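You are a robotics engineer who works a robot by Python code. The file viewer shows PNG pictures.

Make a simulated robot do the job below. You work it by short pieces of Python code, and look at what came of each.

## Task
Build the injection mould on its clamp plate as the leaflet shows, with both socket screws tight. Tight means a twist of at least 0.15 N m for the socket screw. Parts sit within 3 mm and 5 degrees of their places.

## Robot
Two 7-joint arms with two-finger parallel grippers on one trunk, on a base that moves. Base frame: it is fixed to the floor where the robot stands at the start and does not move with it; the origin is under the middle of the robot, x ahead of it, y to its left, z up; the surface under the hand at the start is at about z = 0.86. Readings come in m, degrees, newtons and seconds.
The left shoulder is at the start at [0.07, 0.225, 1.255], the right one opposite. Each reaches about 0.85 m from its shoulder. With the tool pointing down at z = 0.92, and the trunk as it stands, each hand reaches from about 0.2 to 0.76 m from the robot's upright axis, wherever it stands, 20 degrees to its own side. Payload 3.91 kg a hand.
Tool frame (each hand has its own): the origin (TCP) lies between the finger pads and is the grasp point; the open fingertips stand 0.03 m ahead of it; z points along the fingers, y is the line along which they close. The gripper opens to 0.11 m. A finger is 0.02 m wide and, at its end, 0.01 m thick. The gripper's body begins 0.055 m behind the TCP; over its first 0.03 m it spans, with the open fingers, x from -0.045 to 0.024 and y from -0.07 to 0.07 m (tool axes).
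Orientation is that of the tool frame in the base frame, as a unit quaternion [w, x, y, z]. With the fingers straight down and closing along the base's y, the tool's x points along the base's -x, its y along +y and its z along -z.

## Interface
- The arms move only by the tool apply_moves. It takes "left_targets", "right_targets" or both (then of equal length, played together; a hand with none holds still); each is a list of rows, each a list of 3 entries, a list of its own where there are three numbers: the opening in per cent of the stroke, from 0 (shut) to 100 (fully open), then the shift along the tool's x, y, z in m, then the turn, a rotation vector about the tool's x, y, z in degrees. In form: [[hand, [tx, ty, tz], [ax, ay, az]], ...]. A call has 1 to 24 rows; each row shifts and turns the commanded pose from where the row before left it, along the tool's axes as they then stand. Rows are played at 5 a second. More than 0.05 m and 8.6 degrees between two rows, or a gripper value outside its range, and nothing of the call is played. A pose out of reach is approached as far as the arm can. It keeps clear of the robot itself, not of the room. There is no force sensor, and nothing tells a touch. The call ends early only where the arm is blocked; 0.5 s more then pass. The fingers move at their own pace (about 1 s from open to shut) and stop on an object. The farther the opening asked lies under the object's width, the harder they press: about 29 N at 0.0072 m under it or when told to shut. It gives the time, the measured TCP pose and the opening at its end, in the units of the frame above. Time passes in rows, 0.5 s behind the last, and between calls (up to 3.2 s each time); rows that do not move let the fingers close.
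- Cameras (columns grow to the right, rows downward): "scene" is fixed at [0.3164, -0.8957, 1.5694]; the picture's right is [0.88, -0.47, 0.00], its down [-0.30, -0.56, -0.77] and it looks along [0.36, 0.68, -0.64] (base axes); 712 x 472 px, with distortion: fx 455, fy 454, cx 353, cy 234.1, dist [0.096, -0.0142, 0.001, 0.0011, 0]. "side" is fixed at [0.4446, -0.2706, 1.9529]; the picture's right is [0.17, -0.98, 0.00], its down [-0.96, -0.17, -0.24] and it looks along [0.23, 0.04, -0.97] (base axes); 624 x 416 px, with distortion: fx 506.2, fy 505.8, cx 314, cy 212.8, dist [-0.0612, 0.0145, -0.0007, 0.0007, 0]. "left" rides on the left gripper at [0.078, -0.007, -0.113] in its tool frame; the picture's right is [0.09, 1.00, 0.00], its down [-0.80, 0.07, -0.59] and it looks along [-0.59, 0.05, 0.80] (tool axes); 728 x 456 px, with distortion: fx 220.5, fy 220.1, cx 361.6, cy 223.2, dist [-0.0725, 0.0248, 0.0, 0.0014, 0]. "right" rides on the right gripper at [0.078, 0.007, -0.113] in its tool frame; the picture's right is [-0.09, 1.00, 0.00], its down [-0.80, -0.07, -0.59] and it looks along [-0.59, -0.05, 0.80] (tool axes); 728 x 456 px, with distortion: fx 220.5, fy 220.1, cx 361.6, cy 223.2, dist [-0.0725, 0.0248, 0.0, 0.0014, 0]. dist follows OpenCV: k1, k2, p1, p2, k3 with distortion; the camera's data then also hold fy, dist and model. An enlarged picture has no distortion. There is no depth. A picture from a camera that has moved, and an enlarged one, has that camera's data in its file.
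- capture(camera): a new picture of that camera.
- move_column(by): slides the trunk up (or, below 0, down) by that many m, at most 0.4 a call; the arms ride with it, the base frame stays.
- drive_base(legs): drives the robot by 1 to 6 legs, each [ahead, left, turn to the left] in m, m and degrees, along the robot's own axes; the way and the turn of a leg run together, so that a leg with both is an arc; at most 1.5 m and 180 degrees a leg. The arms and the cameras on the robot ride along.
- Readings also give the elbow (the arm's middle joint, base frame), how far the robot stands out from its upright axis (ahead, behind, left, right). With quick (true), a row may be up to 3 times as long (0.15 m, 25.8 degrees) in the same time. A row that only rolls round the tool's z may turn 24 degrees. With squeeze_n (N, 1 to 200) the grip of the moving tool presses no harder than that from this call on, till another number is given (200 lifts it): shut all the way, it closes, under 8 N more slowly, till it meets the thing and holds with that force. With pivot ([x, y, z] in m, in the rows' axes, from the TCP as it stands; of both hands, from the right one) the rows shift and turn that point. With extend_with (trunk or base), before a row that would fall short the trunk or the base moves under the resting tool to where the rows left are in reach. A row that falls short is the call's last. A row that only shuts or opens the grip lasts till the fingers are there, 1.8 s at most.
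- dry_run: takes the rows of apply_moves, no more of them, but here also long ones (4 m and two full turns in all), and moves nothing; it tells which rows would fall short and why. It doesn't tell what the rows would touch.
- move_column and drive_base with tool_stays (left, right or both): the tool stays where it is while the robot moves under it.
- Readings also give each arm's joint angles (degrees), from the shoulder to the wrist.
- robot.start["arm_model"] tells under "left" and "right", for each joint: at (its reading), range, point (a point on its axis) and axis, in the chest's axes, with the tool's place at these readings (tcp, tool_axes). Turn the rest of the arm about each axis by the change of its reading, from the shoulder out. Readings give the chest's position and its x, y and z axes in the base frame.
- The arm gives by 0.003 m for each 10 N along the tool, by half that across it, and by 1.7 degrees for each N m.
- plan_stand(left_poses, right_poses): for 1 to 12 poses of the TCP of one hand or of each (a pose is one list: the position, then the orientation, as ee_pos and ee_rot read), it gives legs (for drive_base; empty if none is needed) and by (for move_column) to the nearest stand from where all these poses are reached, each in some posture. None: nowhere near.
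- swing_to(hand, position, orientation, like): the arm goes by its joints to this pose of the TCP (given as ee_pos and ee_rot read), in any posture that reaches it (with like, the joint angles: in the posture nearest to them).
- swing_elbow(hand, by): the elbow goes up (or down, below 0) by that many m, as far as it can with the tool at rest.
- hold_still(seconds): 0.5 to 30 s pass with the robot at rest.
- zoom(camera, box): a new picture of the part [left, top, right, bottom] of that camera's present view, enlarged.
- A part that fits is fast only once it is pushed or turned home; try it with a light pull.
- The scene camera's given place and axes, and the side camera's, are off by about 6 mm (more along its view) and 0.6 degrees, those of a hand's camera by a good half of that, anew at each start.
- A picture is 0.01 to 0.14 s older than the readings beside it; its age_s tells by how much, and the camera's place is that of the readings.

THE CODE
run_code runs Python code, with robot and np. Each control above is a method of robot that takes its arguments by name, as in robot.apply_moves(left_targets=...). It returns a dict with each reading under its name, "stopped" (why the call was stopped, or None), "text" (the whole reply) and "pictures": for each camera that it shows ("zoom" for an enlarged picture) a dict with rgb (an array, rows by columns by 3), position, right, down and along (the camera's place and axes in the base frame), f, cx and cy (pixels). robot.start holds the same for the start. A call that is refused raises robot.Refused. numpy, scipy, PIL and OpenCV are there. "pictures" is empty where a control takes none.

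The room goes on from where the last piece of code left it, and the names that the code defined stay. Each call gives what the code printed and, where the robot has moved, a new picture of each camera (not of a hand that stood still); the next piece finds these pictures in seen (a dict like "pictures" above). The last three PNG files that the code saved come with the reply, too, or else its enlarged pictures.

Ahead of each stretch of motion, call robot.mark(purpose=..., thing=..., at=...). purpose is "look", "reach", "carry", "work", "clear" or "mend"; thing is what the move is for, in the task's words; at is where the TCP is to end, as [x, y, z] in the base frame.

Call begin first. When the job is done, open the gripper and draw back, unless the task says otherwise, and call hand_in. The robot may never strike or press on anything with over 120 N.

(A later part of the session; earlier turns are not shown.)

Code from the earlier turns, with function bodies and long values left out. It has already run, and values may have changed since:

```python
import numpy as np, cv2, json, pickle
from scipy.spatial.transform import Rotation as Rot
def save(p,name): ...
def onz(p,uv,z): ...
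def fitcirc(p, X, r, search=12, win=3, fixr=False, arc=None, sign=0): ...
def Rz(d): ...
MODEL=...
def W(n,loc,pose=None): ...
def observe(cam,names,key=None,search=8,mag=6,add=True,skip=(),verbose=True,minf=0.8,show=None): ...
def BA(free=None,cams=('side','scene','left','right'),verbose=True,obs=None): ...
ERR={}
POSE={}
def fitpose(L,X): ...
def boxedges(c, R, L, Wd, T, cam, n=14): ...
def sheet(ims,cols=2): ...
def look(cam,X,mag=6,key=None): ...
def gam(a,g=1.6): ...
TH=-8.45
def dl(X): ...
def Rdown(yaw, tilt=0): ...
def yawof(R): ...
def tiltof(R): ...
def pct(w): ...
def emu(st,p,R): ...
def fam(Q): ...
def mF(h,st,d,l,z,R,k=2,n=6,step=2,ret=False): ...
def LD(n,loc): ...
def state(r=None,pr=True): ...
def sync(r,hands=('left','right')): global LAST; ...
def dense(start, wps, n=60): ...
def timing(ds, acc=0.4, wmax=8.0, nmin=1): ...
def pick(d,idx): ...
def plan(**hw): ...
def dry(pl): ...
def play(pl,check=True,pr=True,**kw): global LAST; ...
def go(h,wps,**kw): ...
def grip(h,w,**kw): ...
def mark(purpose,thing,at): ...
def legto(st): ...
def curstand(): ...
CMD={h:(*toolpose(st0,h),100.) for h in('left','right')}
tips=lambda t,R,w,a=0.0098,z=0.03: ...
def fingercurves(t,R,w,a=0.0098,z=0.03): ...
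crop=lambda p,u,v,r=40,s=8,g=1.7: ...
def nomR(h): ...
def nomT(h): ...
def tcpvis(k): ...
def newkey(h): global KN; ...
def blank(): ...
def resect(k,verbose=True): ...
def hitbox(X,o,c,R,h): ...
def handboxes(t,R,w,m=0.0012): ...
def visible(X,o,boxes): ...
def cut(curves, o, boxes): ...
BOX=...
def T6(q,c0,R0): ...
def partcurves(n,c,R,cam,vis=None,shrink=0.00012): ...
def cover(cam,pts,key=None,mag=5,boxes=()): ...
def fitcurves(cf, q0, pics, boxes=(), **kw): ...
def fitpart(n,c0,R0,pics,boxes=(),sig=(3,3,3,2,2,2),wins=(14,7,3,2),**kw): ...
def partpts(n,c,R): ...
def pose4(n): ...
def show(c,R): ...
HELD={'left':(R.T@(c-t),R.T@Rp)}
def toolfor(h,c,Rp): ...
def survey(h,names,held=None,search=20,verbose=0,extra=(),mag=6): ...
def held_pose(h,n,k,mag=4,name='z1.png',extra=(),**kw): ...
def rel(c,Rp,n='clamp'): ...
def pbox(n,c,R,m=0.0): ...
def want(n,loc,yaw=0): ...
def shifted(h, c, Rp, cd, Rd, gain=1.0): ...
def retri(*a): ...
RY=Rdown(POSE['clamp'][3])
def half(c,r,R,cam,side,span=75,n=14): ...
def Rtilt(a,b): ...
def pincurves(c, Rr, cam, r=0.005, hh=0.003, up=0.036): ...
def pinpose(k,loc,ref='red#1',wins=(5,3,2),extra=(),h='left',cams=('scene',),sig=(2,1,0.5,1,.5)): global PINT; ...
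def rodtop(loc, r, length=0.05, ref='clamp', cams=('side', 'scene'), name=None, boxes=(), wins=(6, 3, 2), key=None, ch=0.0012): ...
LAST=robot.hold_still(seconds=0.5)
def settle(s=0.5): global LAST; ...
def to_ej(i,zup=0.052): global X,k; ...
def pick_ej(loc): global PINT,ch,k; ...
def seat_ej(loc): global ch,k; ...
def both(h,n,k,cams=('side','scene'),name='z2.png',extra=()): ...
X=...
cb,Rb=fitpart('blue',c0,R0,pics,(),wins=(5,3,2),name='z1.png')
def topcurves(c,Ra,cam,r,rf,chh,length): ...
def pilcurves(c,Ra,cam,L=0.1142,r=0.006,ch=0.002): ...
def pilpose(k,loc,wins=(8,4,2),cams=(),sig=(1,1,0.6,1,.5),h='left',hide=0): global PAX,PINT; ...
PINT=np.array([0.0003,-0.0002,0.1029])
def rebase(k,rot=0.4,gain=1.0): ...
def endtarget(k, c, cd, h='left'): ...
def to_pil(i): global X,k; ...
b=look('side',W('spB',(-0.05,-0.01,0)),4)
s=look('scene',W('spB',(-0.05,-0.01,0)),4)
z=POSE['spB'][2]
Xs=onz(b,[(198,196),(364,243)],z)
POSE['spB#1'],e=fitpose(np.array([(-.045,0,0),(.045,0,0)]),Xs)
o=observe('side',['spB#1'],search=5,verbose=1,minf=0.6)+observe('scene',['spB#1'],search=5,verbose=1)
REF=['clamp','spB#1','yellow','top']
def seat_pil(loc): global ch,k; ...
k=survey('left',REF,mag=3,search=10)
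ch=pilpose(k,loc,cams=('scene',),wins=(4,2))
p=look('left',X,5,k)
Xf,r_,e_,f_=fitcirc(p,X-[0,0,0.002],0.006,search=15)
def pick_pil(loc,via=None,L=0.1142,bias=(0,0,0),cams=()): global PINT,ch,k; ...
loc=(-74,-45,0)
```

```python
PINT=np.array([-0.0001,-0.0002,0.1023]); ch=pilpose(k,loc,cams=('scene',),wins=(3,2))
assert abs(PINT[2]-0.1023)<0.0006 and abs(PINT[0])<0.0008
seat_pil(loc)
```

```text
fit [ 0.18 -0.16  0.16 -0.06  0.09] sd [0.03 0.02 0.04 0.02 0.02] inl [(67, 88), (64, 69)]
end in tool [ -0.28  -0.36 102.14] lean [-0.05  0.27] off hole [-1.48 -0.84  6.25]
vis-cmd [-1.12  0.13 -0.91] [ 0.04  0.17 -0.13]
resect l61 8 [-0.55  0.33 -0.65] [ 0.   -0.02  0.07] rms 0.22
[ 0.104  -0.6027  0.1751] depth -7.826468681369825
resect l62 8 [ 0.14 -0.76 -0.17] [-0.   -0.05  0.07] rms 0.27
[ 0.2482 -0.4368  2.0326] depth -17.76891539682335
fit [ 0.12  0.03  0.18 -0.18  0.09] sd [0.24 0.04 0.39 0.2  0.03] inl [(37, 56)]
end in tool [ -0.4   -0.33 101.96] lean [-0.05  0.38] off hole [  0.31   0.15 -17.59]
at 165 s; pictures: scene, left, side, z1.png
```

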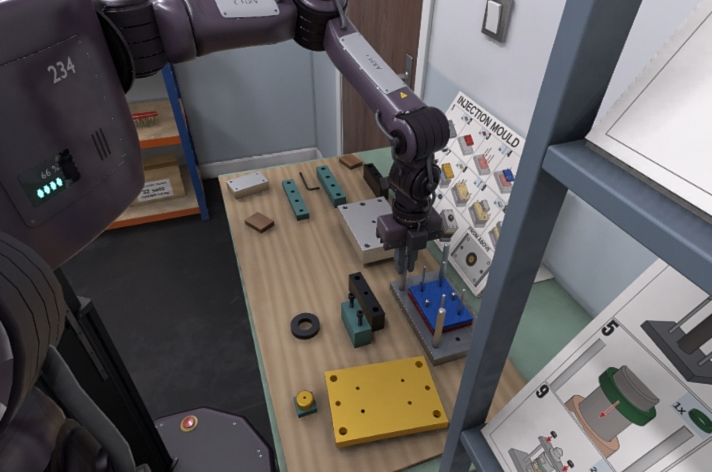

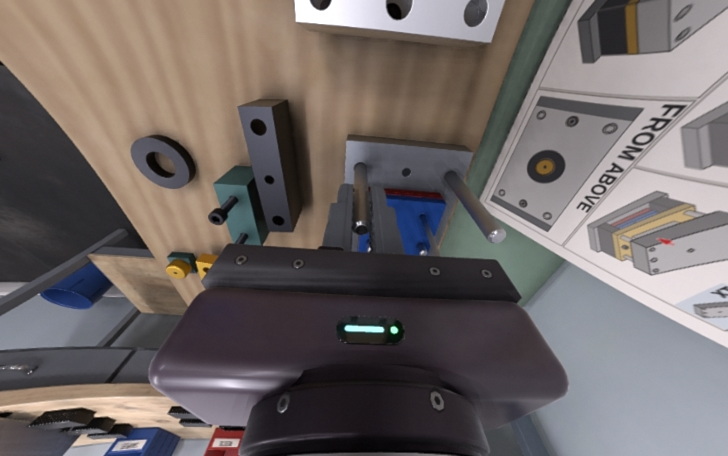

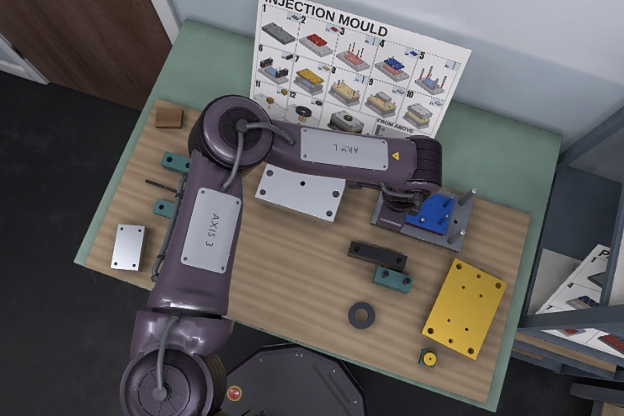

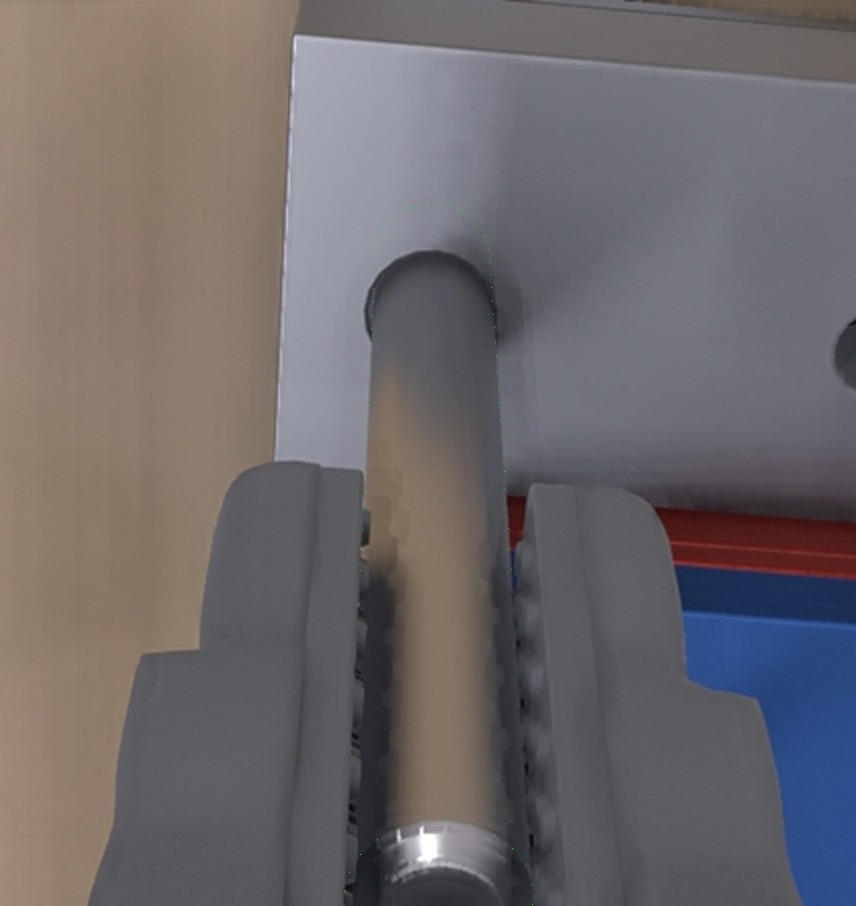

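```python
SC=[retri('sE',(148,127),'cB',(105,150)),retri('sE',(211,148),'cB',(142,226))]
c0=(SC[0]+SC[1])/2; c0[2]=0.9145; R0=Rz(TH-90); BOX['srack']=(77,32,43); MODEL['srack']=[(-22.5,0,0,4.5),(22.5,0,0,4.5)]
pics=[look('side',c0,6),look('scene',c0,6)]; vis={}
def cf(q,cam):
    be=boxedges(c0+q[:3]/1e3,Rz(TH-90+q[3]),q[4]/1e3,q[5]/1e3,0.043,cam); v=vis.setdefault(tuple(cam),[b for a,b in be]); return [a for (a,b),vv in zip(be,v) if vv]
qq=fitcurves(cf,[0,0,0,0,77,32],pics,[pbox('spB',*pose4('spB#1'))],wins=(6,3,2),sig=(2,2,2,1,3,3),name='z1.png')
POSE['srack']=np.r_[c0+qq[:3]/1e3,TH-90+qq[3]]; BOX['srack']=(qq[4],qq[5],43)
for s in(-1,1): print('rack corner in spacer frame',pose4('spB#1')[1].T@(W('srack',(s*qq[4]/2e3,qq[5]/2e3,0))-pose4('spB#1')[0])*1e3)
```

```text
fit [-0.14 -1.27  1.65  0.09 76.76 31.79] sd [0.02 0.02 0.05 0.04 0.04 0.04] inl [(83, 96), (65, 96)]
rack corner in spacer frame [  6.7107 -22.7653  -0.073 ]
rack corner in spacer frame [ 83.402  -25.9508  -0.073 ]
at 165 s; pictures: z1.png
```

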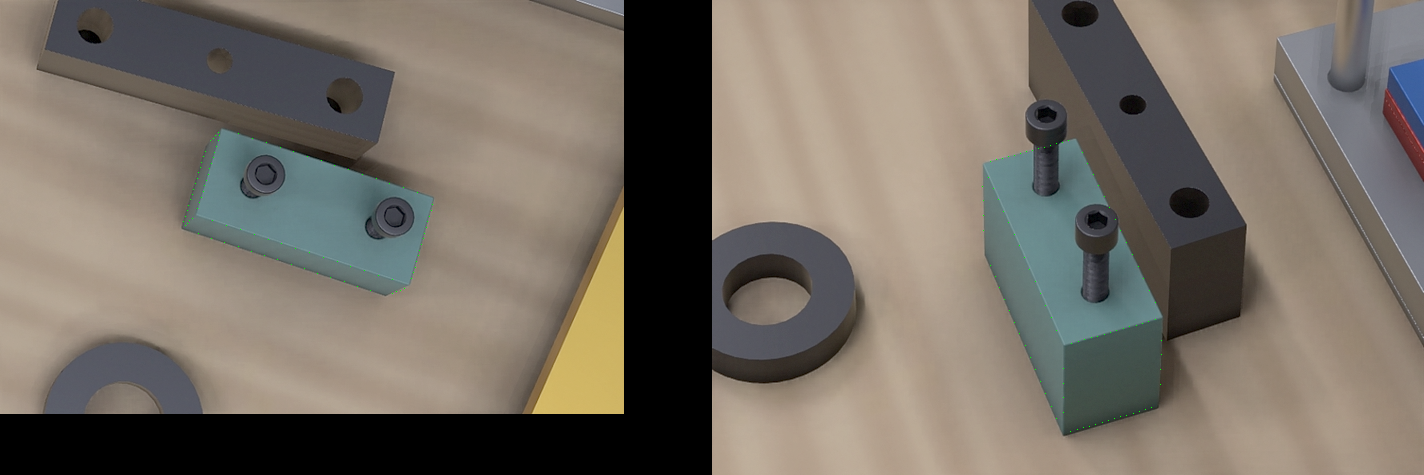

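```python
p0=CMD['left'][0]; mark('clear','guide pillar',[p0[0],p0[1],1.03]); grip('left',0.03,pr=False)
q=POSE['spB#1']; X=W('spB#1',(-0.008,0,0.012)); Rg=Rdown(q[3])
mark('reach','spacer block',X)
pl=plan(left=[dict(p=[p0[0],p0[1],1.02],v=0.03),dict(p=[p0[0],p0[1],1.036],b=0.014),dict(p=[X[0],X[1],1.034],R=Rg,g=pct(0.042),b=0.03),dict(p=X+[0,0,0.04],v=0.03),dict(p=X+[0,0,0.028],v=0.008)])
print([np.round(np.r_[dl(p),p[2]],3).tolist() for p,R,g in pl['left']])
play(pl)
k=survey('left',REF,mag=3,search=10,verbose=1); rebase(k,rot=0.3); blank()
```

```text
[[0.762, -0.269, 0.988], [0.762, -0.269, 1.015], [0.744, -0.269, 1.036], [0.703, -0.269, 1.034], [0.681, -0.269, 1.016], [0.68, -0.268, 0.989], [0.68, -0.268, 0.971], [0.68, -0.268, 0.963], [0.68, -0.268, 0.956]]
9 rows left p [ 633.1 -365.1  955.2] yaw -95.84 tilt [0.09 0.08] w 42.1 | meas-cmd [ 0.4  0.3 -1. ] [ 0.08 -0.09  0.14] q [85, 50, -113, 102, -64, -9, 88]
t 167.9 base [0.1555, -0.2409, -43.0] chest [0.1596, -0.2445, 1.3717] stopped None
left clamp 0 off [-0.56  0.63] d 13.04 0.21 0.92 
left clamp 2 off [-0.33  0.27] d 13.12 0.17 0.97 
left clamp 4 off [-0.58  0.69] d 8.74 0.15 1.00 
left spB#1 0 off [-0.21  0.28] d 12.70 0.19 0.98 
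left spB#1 1 off [-0.07  0.46] d 12.40 0.11 1.00 
left spB#1 2 off [-0.1   0.45] d 8.72 0.09 1.00 
left top 1 off [-1.17  0.18] d 12.97 0.19 0.95 
left top 3 off [-0.47  0.04] d 13.12 0.10 0.95 
left top 5 off [-0.8  0.1] d 14.81 0.19 0.97 
resect l63 9 [-0.06 -0.37  0.69] [ 0.1  -0.08 -0.05] rms 0.27
vis-cmd [ 1.15 -0.14 -0.21] [ 0.05 -0.12  0.19]
at 168 s; pictures: scene, left, side, z1.png
```

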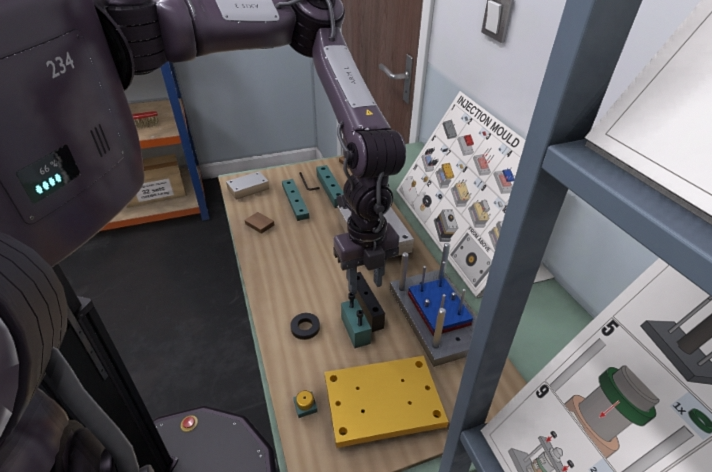

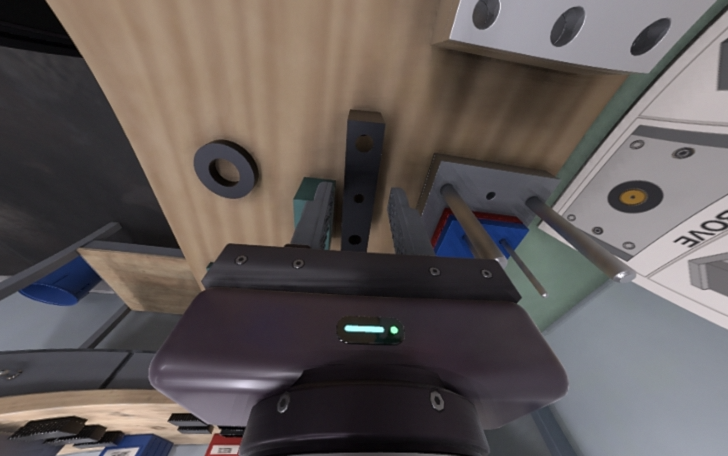

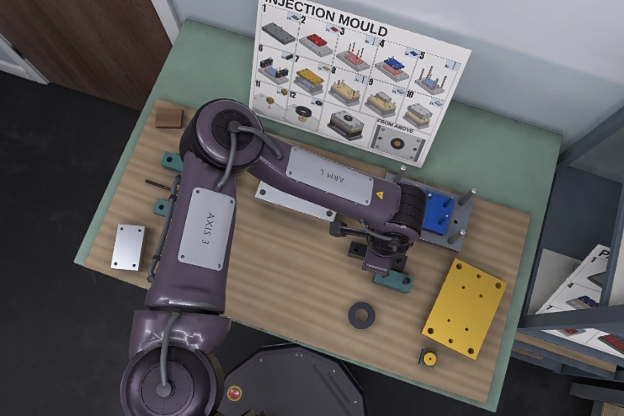

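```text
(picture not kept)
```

```python
go('left',[dict(p=X+[0,0,0.01],R=Rg,v=0.01,g=pct(0.038)),dict(p=X,v=0.007)],pr=False)
grip('left',0.0)
REF=['clamp','yellow','top']
k=survey('left',REF,mag=3,search=12); t,R=tcpvis(k); c0,R0=pose4('spB#1'); HELD['left']=(R.T@(c0-t),R.T@R0); HELD['left'][0][1]=-0.0002
c,Rp=held_pose('left','spB',k,wins=(10,4,2),ming=1.5); rebase(k,rot=0.3,gain=0.6)
def piltop(loc,cams,key=None,boxes=(),name=None):
    c0=W('clamp',np.array([*loc[:2],96.2])/1e3); Rr=pose4('clamp')[1]; P=[look(cm,c0-[0,0,0.02],6,key if cm in('left','right') else None) for cm in cams]
    f=lambda q,cam:topcurves(c0+Rr@q[:3]/1e3,Rr@Rtilt(np.degrees(q[0]/105),np.degrees(q[1]/105)),cam,0.006,0.00418,0.0019,0.05)
    q=fitcurves(f,np.zeros(3),P,boxes,wins=(6,3,2),sig=(2,2,0.3),name=name,verbose=False); print('pillar',loc,'top off',np.round(q,2)); return q
piltop((74,45),('side',)); piltop((74,-45),('side','scene'),name='z2.png');
```

```text
1 rows left p [ 632.  -364.7  928.7] yaw -95.84 tilt [0.09 0.24] w 25.5 | meas-cmd [-0.7  0.7  0.5] [ 0.24 -0.09  0.14] q [83, 48, -116, 100, -60, -10, 88]
t 169.7 base [0.1555, -0.2409, -43.0] chest [0.159, -0.2449, 1.3701] stopped None
resect l64 4 [-0.34  0.32 -0.29] [-0.07 -0.02 -0.01] rms 0.25
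fit [-0.01  0.3   0.51 -0.16  0.12 -0.07] sd [0.02 0.02 0.07 0.03 0.09 0.03] inl [(88, 126), (43, 126)]
held [ 630.93 -373.    916.74] yaw -96.05 tilt [0.12 0.16] in tool [-7.93 -0.24 11.21]
vis-cmd [-0.72  0.28 -0.26] [ 0.11 -0.02  0.12]
pillar (74, 45) top off [-0.25 -0.17 -0.05]
pillar (74, -45) top off [ 0.04  0.21 -0.08]
at 170 s; pictures: scene, left, side, z1.png, z2.png
```

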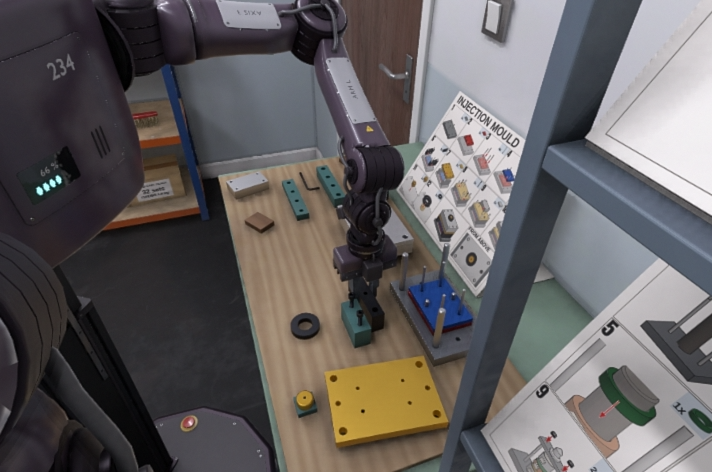

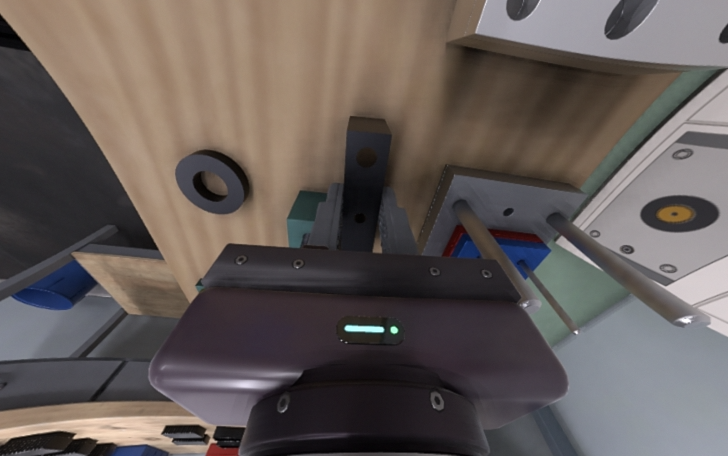

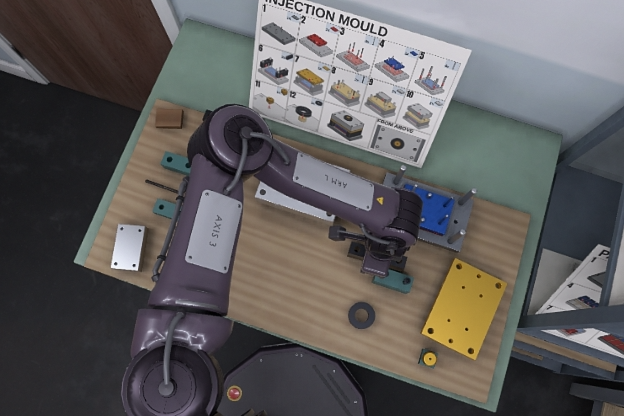

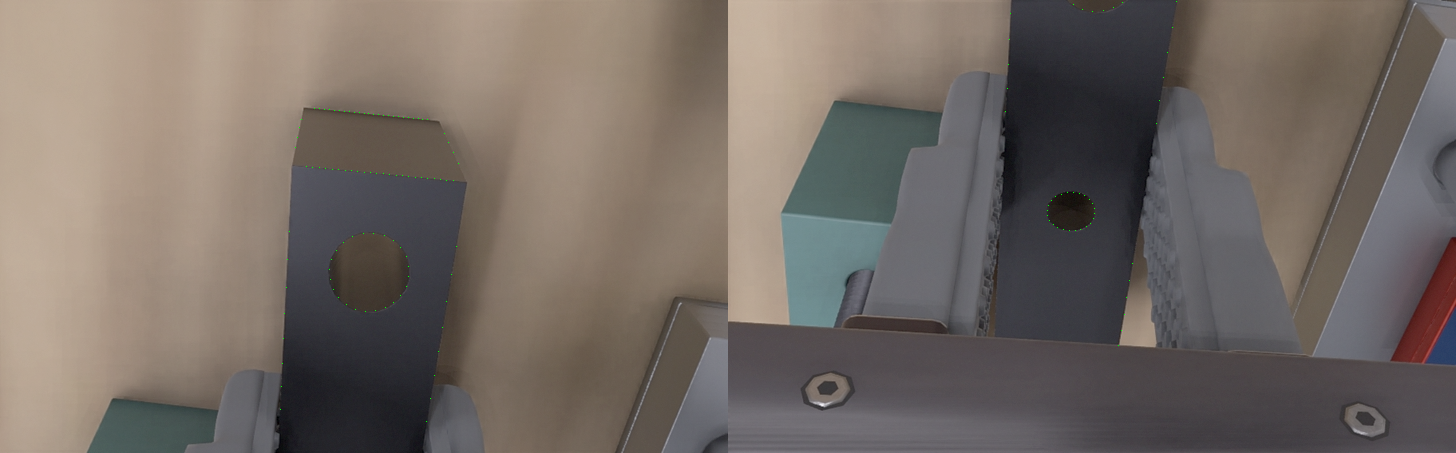

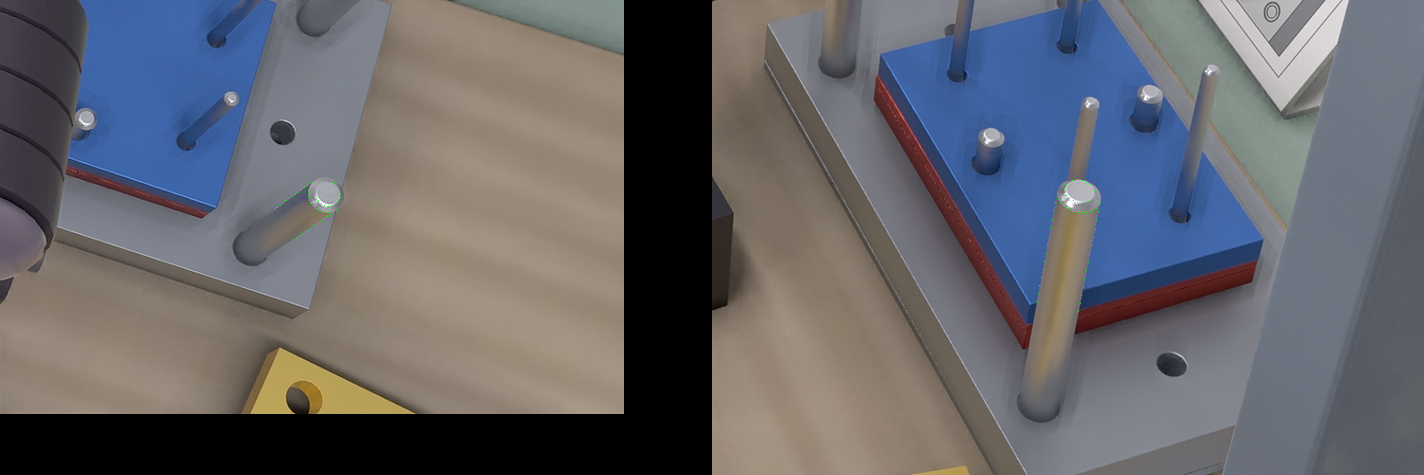

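```python
p0=CMD['left'][0]; y0=yawof(CMD['left'][1])
pt,Rt=toolfor('left',*want('clamp',(74,0,96.2+45+8),-90))
mark('carry','spacer block',toolfor('left',*want('clamp',(74,0,45),-90))[0])
pl=plan(left=[dict(p=p0+[0,0,0.085],v=0.03),dict(p=[p0[0],p0[1],1.064],R=Rdown(y0-18),b=0.022),dict(p=pt+[0,0,0.010],R=Rt,b=0.008),dict(p=pt,v=0.006)])
print([np.round(np.r_[dl(p),p[2],yawof(R)],3).tolist() for p,R,g in pl['left']])
play(pl); settle()
k=survey('left',REF,held='spB',mag=3,search=14,verbose=1)
c,Rp=both('left','spB',k)
```

```text
[[0.679, -0.268, 0.942, -95.942], [0.679, -0.268, 0.97, -95.942], [0.679, -0.268, 0.999, -95.942], [0.679, -0.268, 1.022, -99.067], [0.679, -0.268, 1.043, -106.668], [0.683, -0.273, 1.059, -114.431], [0.694, -0.285, 1.064, -122.194], [0.708, -0.3, 1.064, -129.957], [0.722, -0.316, 1.064, -137.72], [0.736, -0.332, 1.064, -145.483], [0.75, -0.347, 1.064, -153.246], [0.764, -0.363, 1.064, -161.009], [0.778, -0.378, 1.064, -168.772], [0.792, -0.394, 1.064, -176.535], [0.804, -0.408, 1.064, 176.499], [0.811, -0.415, 1.063, 172.517], [0.813, -0.417, 1.059, 171.505], [0.813, -0.418, 1.053, 171.505]]
18 rows left p [ 743.1 -534.3 1054.4] yaw 171.74 tilt [ 0.11 -0.12] w 25.4 | meas-cmd [-0.2 -1.7  0.9] [0.02 0.16 0.23] q [99, 16, -125, 55, -67, 25, -13]
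t 174.5 base [0.1555, -0.2409, -43.0] chest [0.1587, -0.2466, 1.3704] stopped None
left clamp 0 off [0.15 1.46] d 12.96 0.09 0.92 
left clamp 2 off [0.12 1.35] d 12.79 0.18 0.95 
left clamp 4 off [0.18 1.45] d 9.15 0.10 1.00 
left yellow 0 off [0.41 1.17] d 12.51 0.04 1.00 
left top 1 off [0.07 1.94] d 13.36 0.08 1.00 
left top 2 off [-0.1   2.78] d 13.11 0.13 1.00 
left top 3 off [-0.05  1.89] d 13.19 0.05 1.00 
left top 5 off [-0.    1.91] d 15.10 0.06 1.00 
left top 6 off [-0.01  2.32] d 10.81 0.12 1.00 
resect l65 9 [-0.02 -0.54 -0.2 ] [-0.12  0.05  0.01] rms 0.1
fit [-0.08 -0.03 -0.12 -0.12 -0.    0.03] sd [0.02 0.02 0.06 0.09 0.03 0.03] inl [(88, 126), (38, 126)]
held [ 736.46 -533.3  1043.44] yaw 171.51 tilt [0.2  0.26] in tool [-8.   -0.2  11.33]
rel to clamp [ 75.87   1.23 150.4 ] yaw -89.80 tilt [-0.28  0.16]
fit [-0.19  0.01 -0.6   0.11 -0.16  0.  ] sd [0.02 0.03 0.04 0.04 0.04 0.04] inl [(111, 113), (144, 159)]
rel to clamp [ 75.89   1.05 149.8 ] yaw -89.80 tilt [-0.15  0.02]
at 175 s; pictures: scene, left, side, z2.png
```

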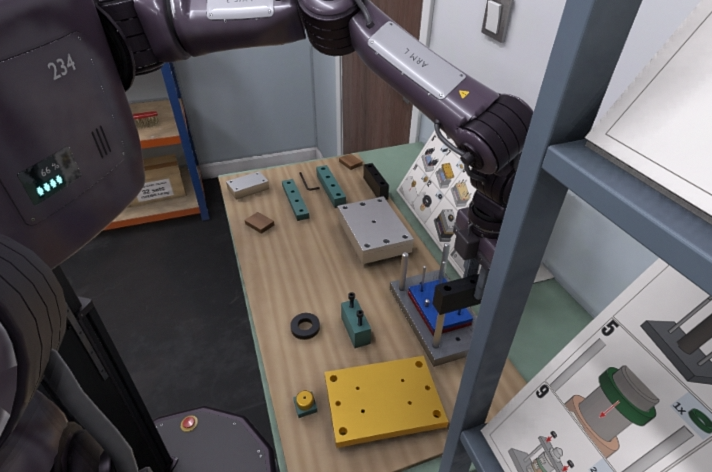

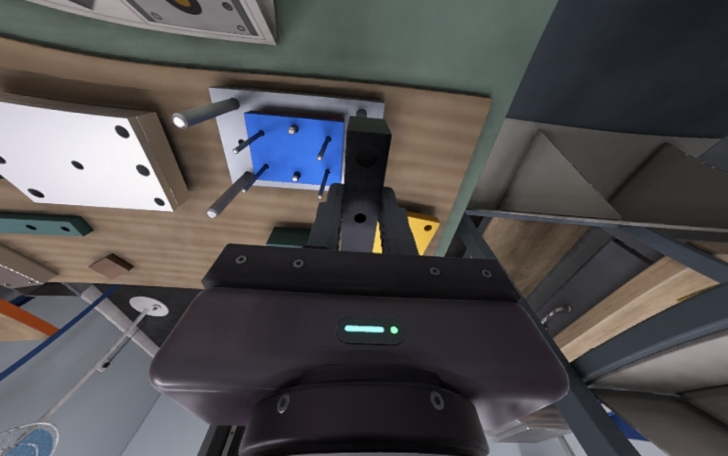

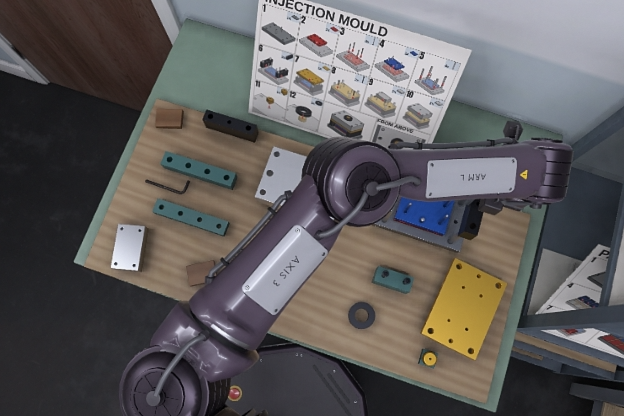

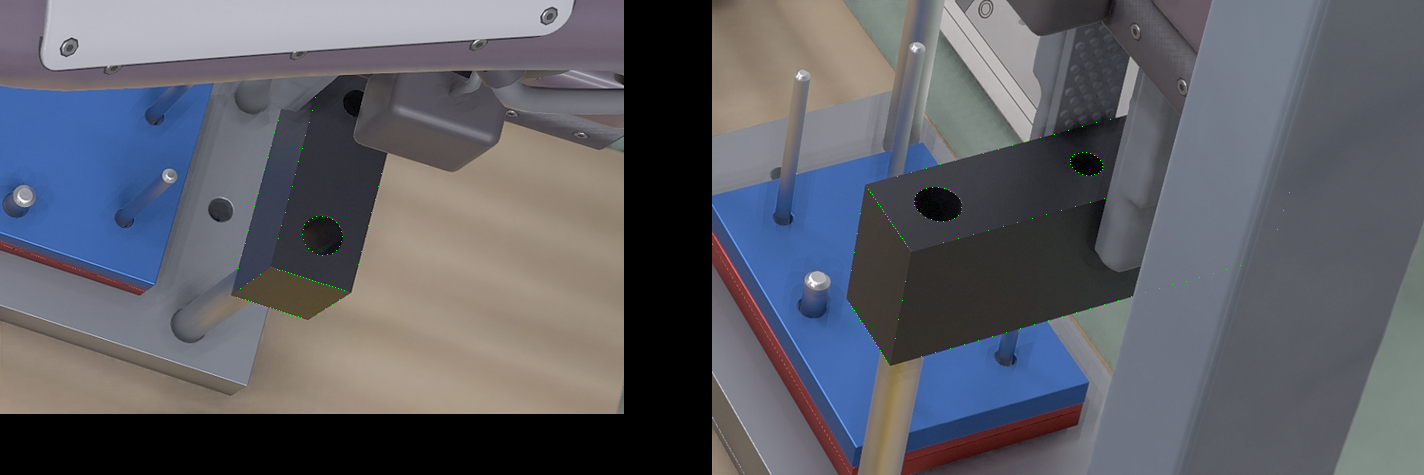

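```python
def thread(h,n,c,Rp,k,loc,ztip,yaw=0,dep=8,refs=None,**kw):
    # bring the held part's top to ztip+2 centred, then dep mm further than ztip
    t,R=tcpvis(k); rebase(k,rot=0)
    p1,R1=shifted(h,c,Rp,*want('clamp',(*loc,ztip+2),yaw),gain=0.7)
    go(h,[dict(p=p1,R=R1,v=0.003,b=0.001),dict(p=p1-[0,0,0.005],v=0.002),dict(p=p1-[0,0,0.002+dep/1e3],v=0.003)],pr=False)
    k=survey(h,refs or REF,held=n,mag=3,search=12); c,Rp=held_pose(h,n,k,wins=(6,3,2),**kw); rel(c,Rp); print('vis-cmd',(tcpvis(k)[0]-CMD[h][0])*1e3)
    return k,c,Rp
k,c,Rp=thread('left','spB',c,Rp,k,(73.9,0),96.2+45,-90,ming=1.5)
```

```text
vis-cmd [ 1.06 -1.96  1.3 ] [-0.14  0.2   0.16]
resect l66 8 [-0.25 -0.21  0.1 ] [-0.09  0.06 -0.03] rms 0.14
fit [ 0.    0.01  0.01 -0.01 -0.    0.01] sd [0.02 0.02 0.06 0.09 0.03 0.03] inl [(85, 126), (40, 126)]
held [ 735.05 -531.17 1025.  ] yaw 171.20 tilt [ 0.07 -0.15] in tool [-8.   -0.21 11.33]
rel to clamp [ 73.98  -0.48 131.95] yaw -90.11 tilt [0.14 0.09]
vis-cmd [-0.592  -0.0896 -1.556 ]
at 177 s; pictures: scene, left, side, z1.png
```

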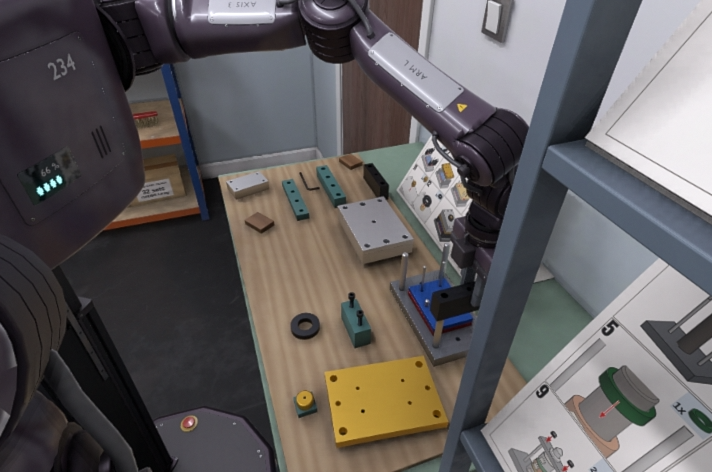

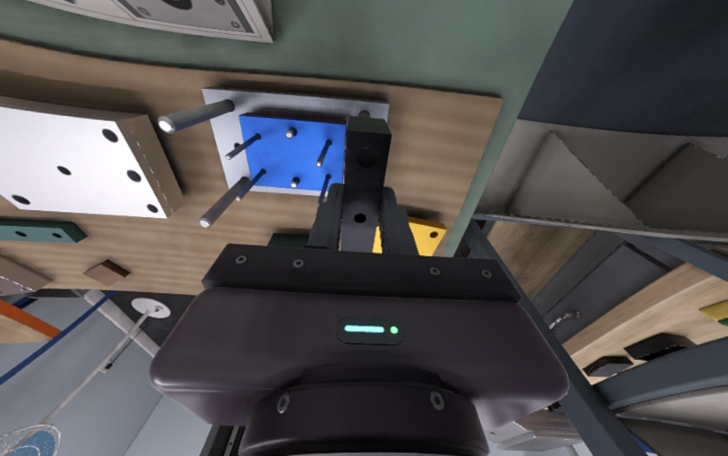

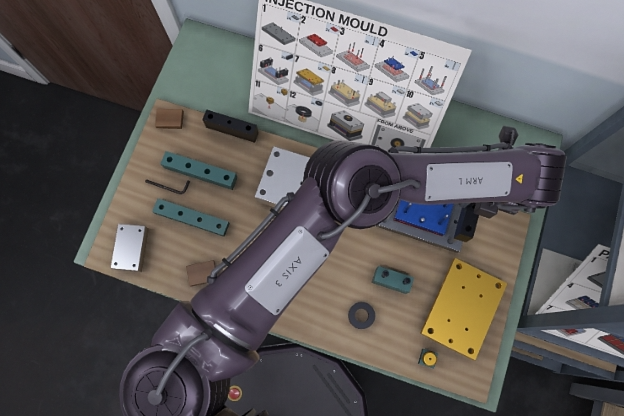

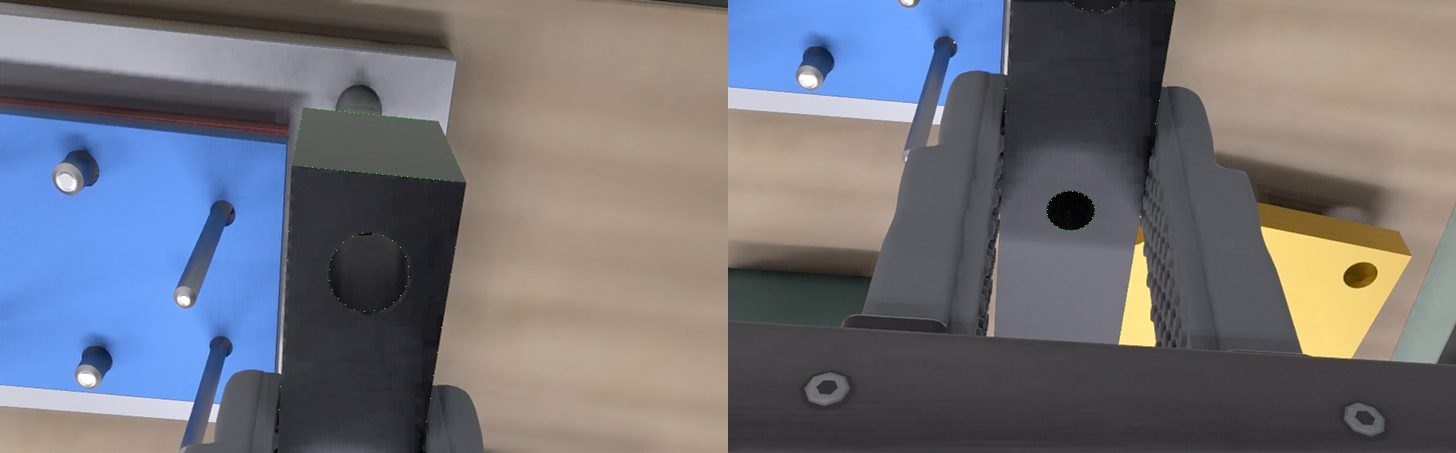

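```python
p0=CMD['left'][0]
go('left',[dict(p=p0+[0.0003,0,-0.078],v=0.014)],pr=False)
k=survey('left',REF,held='spB',mag=3,search=12); c,Rp=held_pose('left','spB',k,wins=(6,3,2),ming=1.5,name=None); rel(c,Rp); e=tcpvis(k)[0]-CMD['left'][0]; print('vis-cmd',e*1e3)
assert e[2]<0.002
dz=(c[2]-POSE['clamp'][2])-0.045+0.001
go('left',[dict(p=CMD['left'][0]-[0,0,dz],v=0.003)],pr=False)
k=survey('left',REF,held='spB',mag=3,search=12); c,Rp=held_pose('left','spB',k,wins=(6,3,2),ming=1.5); rel(c,Rp); e=tcpvis(k)[0]-CMD['left'][0]; print('vis-cmd',e*1e3)
```

```text
resect l67 4 [ 0.35 -0.94  0.52] [-0.01 -0.   -0.03] rms 0.73
fit [ 0.01  0.01 -0.03  0.02 -0.01 -0.02] sd [0.02 0.02 0.06 0.1  0.03 0.03] inl [(77, 126), (39, 126)]
held [ 735.19 -530.32  947.21] yaw 171.26 tilt [ 0.08 -0.08] in tool [-7.99 -0.22 11.36]
rel to clamp [73.12 -0.46 54.17] yaw -90.05 tilt [0.06 0.09]
vis-cmd [-0.7551  0.7829 -1.3099]
resect l68 4 [ 0.69 -1.45  0.3 ] [-0.09 -0.03 -0.11] rms 1.09
fit [ 0.15 -0.    0.16 -0.25 -0.4   0.06] sd [0.02 0.02 0.08 0.1  0.04 0.03] inl [(82, 126), (39, 126)]
held [ 734.97 -530.01  937.85] yaw 171.18 tilt [-0.39  0.09] in tool [-7.84 -0.24 11.2 ]
rel to clamp [72.84 -0.74 44.8 ] yaw -90.14 tilt [-0.03 -0.4 ]
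vis-cmd [-1.149   1.0579 -0.6567]
at 179 s; pictures: scene, left, side, z1.png
```

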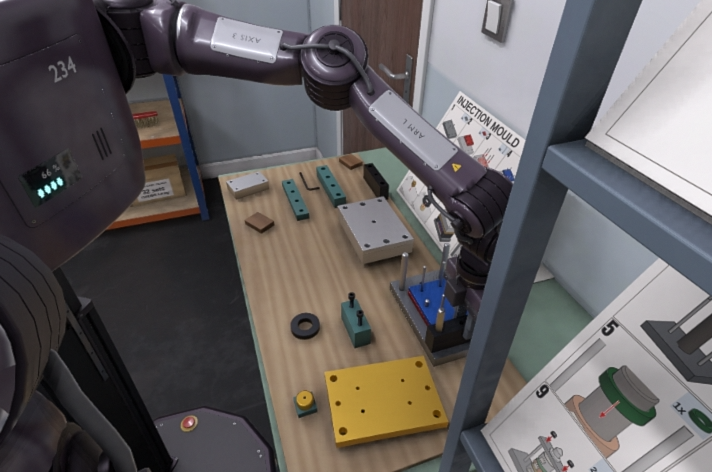

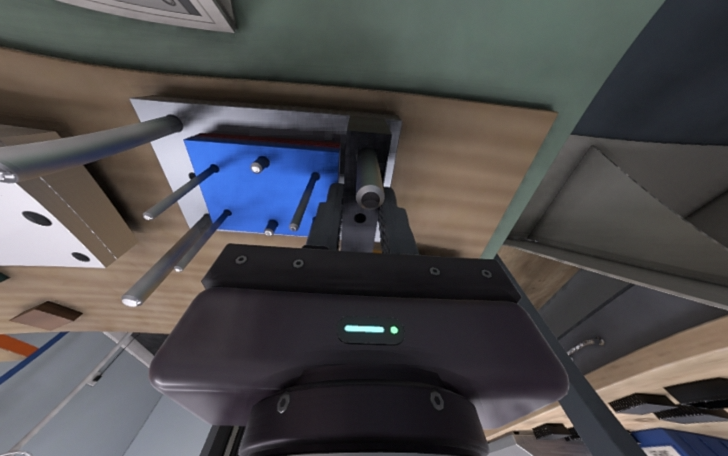

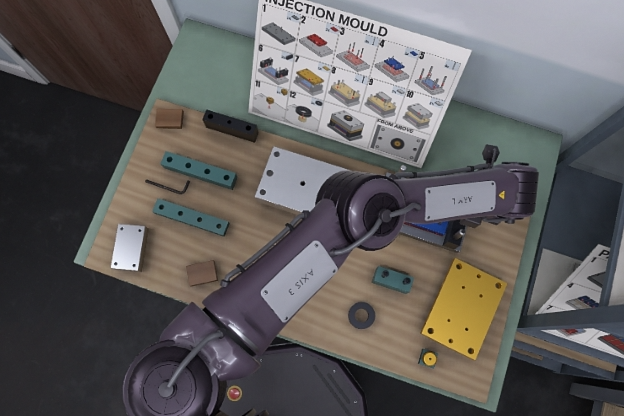

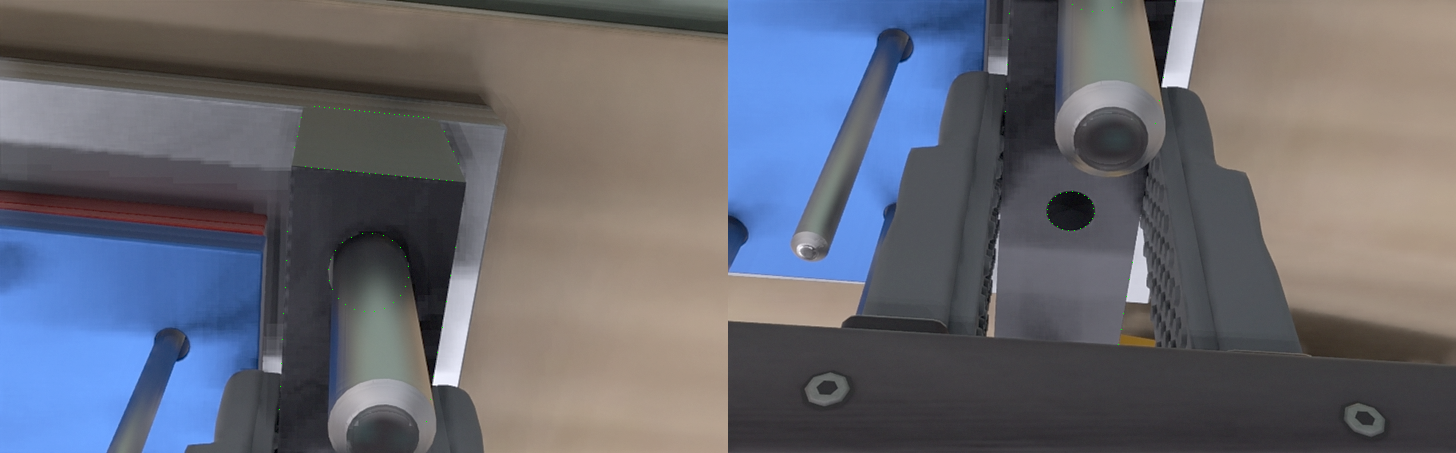

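```python
def resect_edges(k,parts,boxes=(),mag=2.5,name='z2.png',wins=(8,4,2)):
    # camera place from the parts' edges and holes
    global ERR
    h='left' if k[0]=='l' else 'right'; t,R=tcpvis(k); hb=handboxes(t,R,LAST[h+'_grip_width'])+list(boxes)
    allb=hb+[pbox(n,*pose4(n),-0.0006) for n in parts]
    pics=cover(h,np.vstack([partpts(n,*pose4(n)) for n in parts]),k,mag,allb); o=pics[0]['position']; C0=sum([partcurves(n,*pose4(n),o)[0] for n in parts],[])
    def cf(q,cam):
        Ri=Rot.from_rotvec(np.radians(q[3:])).as_matrix(); return [(C-o-q[:3]/1e3)@Ri+o for C in C0]
    q=fitcurves(cf,np.zeros(6),pics,allb,wins=wins,sig=(1,1,1,.2,.2,.2),name=name)
    e=ERR.get(k,np.zeros(6)); ERR[k]=np.r_[e[:3]+q[:3]/1e3,(Rot.from_rotvec(np.radians(q[3:]))*Rot.from_rotvec(e[3:])).as_rotvec()]
POSE['blue#1']=np.r_[cb[:2],POSE['clamp'][2]+0.022,POSE['clamp'][3]-0.6]
resect_edges(k,['clamp','top','blue#1'],[pbox('spB',c,Rp,0.002)])
c,Rp=held_pose('left','spB',k,wins=(4,2),ming=1.5,name=None); rel(c,Rp)
t,R=tcpvis(k); hb=handboxes(t,R,0.026); c2,R2=fitpart('spB',c,Rp,[look('scene',c,6),look('side',c,6)],hb,wins=(5,3,2),sig=(1,1,.1,.1,.1,.3),name='z1.png'); rel(c2,R2)
```

```text
fit [ 1.3  -0.39  1.46 -0.19  0.08  0.17] sd [0.06 0.03 0.04 0.01 0.02 0.01] inl [(248, 713), (307, 713), (249, 713), (248, 713)]
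fit [-0.03 -0.04 -0.06 -0.    0.02  0.01] sd [0.03 0.02 0.08 0.11 0.04 0.03] inl [(84, 126), (41, 126)]
held [ 736.05 -531.11  939.34] yaw 171.36 tilt [-0.3   0.28] in tool [-7.86 -0.2  11.26]
rel to clamp [73.77  0.5  46.29] yaw -89.96 tilt [-0.23 -0.34]
fit [-0.73  0.27 -0.81  0.17  0.01 -0.27] sd [0.03 0.04 0.05 0.05 0.04 0.05] inl [(131, 156), (77, 112)]
rel to clamp [73.61 -0.26 45.49] yaw -90.23 tilt [-0.06 -0.3 ]
at 179 s; pictures: z2.png, z1.png
```

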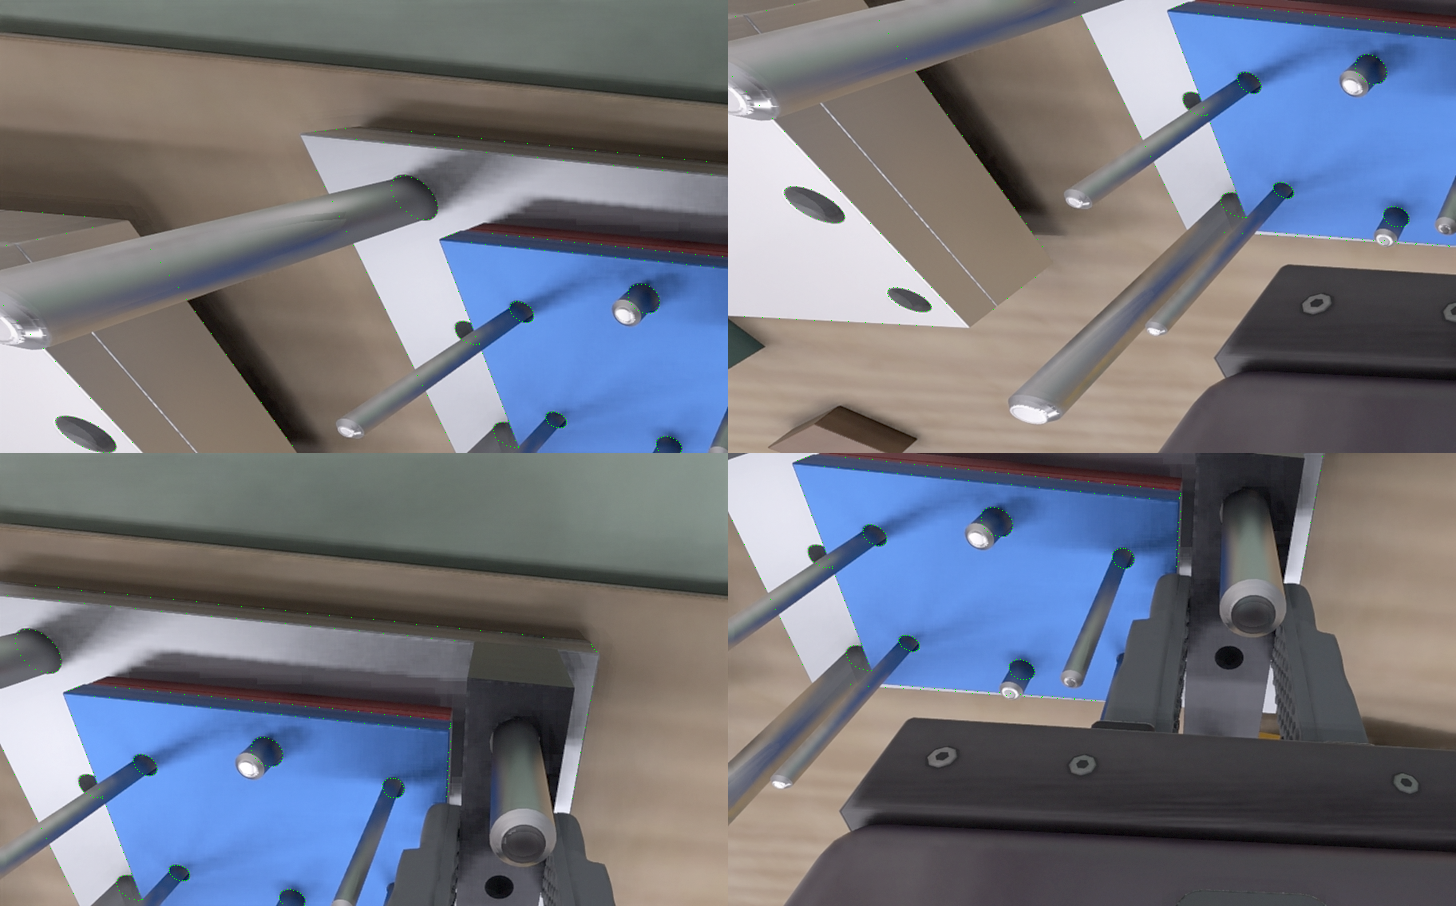

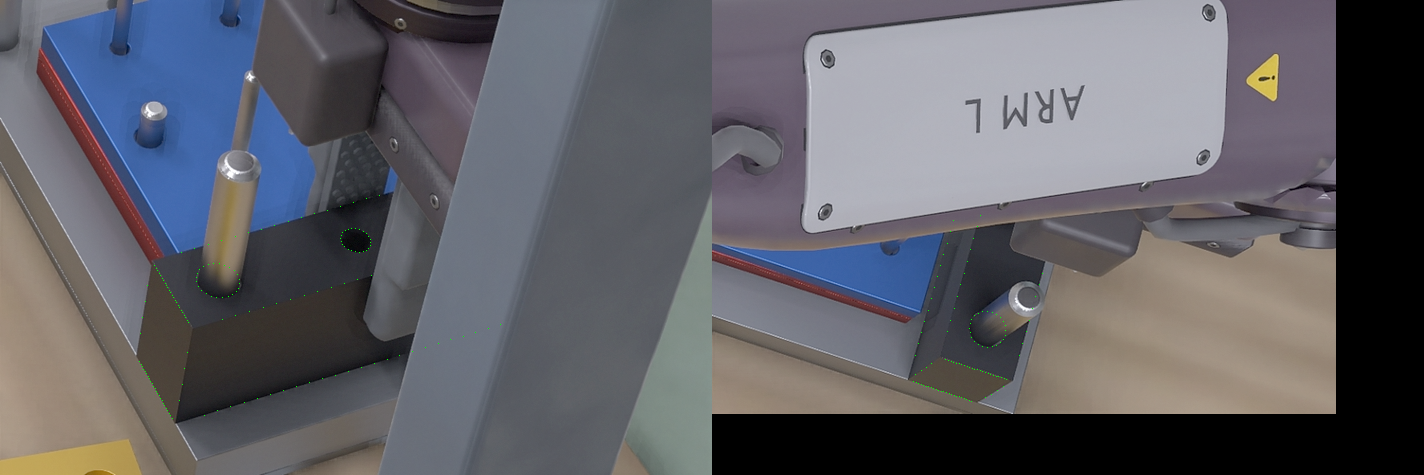

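```python
p0=CMD['left'][0]; mark('clear','spacer block',[p0[0],p0[1],1.03]); grip('left',0.033,pr=False)
o=observe('side',['spA'],search=4,verbose=1,add=False); assert len(o)==3
q=POSE['spA']; X=W('spA',(0,0,0.012)); Rg=Rdown(q[3]); y0=yawof(CMD['left'][1])
mark('reach','spacer block',X)
pl=plan(left=[dict(p=[p0[0],p0[1],1.022],v=0.035),dict(p=[p0[0],p0[1],1.04],b=0.016),dict(p=[*W('clamp',(-0.13,0.02,0))[:2],1.036],R=Rdown(y0+35),g=pct(0.044),b=0.1),dict(p=X+[0,0,0.06],R=Rg,b=0.03),dict(p=X+[0,0,0.03],v=0.01)])
print([np.round(np.r_[dl(p),p[2],yawof(R)],3).tolist() for p,R,g in pl['left']])
play(pl)
k=survey('left',['spA','ejr','top','core'],mag=3,search=14,verbose=1); rebase(k,rot=0.3)
POSE['spB#2']=np.r_[W('clamp',(0.074,0,0.045)),POSE['clamp'][3]-90]; c0,R0=pose4('spB#2')
c2,R2=fitpart('spB',c0,R0,[look('scene',c0,6),look('side',c0,6)],(),wins=(5,3,2),sig=(1,1,.5,.1,.1,.5),name='z1.png'); rel(c2,R2); POSE['spB#2']=np.r_[c2,np.degrees(np.arctan2(R2[1,0],R2[0,0]))]
piltop((74,45),('side',)); piltop((74,-45),('side','scene')); piltop((-74,45),('side','scene')); piltop((-74,-45),('side','scene'));
```

```text
side spA 0 off [0.04 0.07] d 12.55 0.05 1.00 
side spA 1 off [-0.01  0.08] d 12.53 0.06 1.00 
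side spA 2 off [0.01 0.07] d 8.74 0.07 1.00 
[[0.814, -0.417, 0.964, 171.366], [0.814, -0.417, 0.995, 171.366], [0.814, -0.417, 1.029, 171.366], [0.816, -0.381, 1.039, 177.613], [0.819, -0.336, 1.038, -174.677], [0.822, -0.291, 1.037, -166.966], [0.825, -0.246, 1.035, -159.245], [0.828, -0.202, 1.032, -151.625], [0.832, -0.157, 1.027, -144.284], [0.836, -0.113, 1.022, -136.951], [0.841, -0.068, 1.015, -129.623], [0.845, -0.024, 1.009, -122.295], [0.85, 0.021, 1.003, -114.967], [0.854, 0.065, 0.996, -107.653], [0.858, 0.099, 0.991, -101.894], [0.859, 0.112, 0.984, -98.842], [0.859, 0.118, 0.976, -98.335], [0.86, 0.121, 0.967, -98.335], [0.86, 0.121, 0.958, -98.335]]
19 rows left p [866.5  -6.  956.5] yaw -98.60 tilt [-0.15  0.17] w 43.6 | meas-cmd [-1.8  0.5 -1.8] [ 0.17  0.15 -0.26] q [86, 80, -120, 60, -59, 16, 19]
t 185.1 base [0.1555, -0.2409, -43.0] chest [0.1594, -0.2439, 1.3713] stopped None
left spA 0 off [-0.45  1.63] d 12.50 0.14 0.97 
left spA 1 off [-0.41  2.15] d 12.35 0.10 1.00 
left spA 2 off [-0.42  1.99] d 8.69 0.08 1.00 
left ejr 0 off [0.97 1.04] d 11.06 0.11 1.00 
left ejr 1 off [0.91 1.37] d 11.04 0.10 1.00 
left ejr 2 off [0.8  1.53] d 11.00 0.10 1.00 
left ejr 3 off [0.73 1.77] d 10.95 0.11 1.00 
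resect l69 7 [ 0.36 -1.45  1.29] [ 0.07 -0.03 -0.  ] rms 0.16
vis-cmd [-1.46  1.54 -0.25] [ 0.04  0.14 -0.36]
fit [ 0.04  0.59  0.06  0.06 -0.11 -0.05] sd [0.02 0.02 0.03 0.04 0.03 0.02] inl [(147, 228), (180, 228)]
rel to clamp [73.41 -0.05 45.06] yaw -90.05 tilt [ 0.07 -0.1 ]
pillar (74, 45) top off [-0.24 -0.01 -0.04]
pillar (74, -45) top off [-0.95  0.05 -0.05]
pillar (-74, 45) top off [ 0.16 -0.13  0.02]
pillar (-74, -45) top off [0.09 0.13 0.04]
at 185 s; pictures: scene, left, side, z1.png
```

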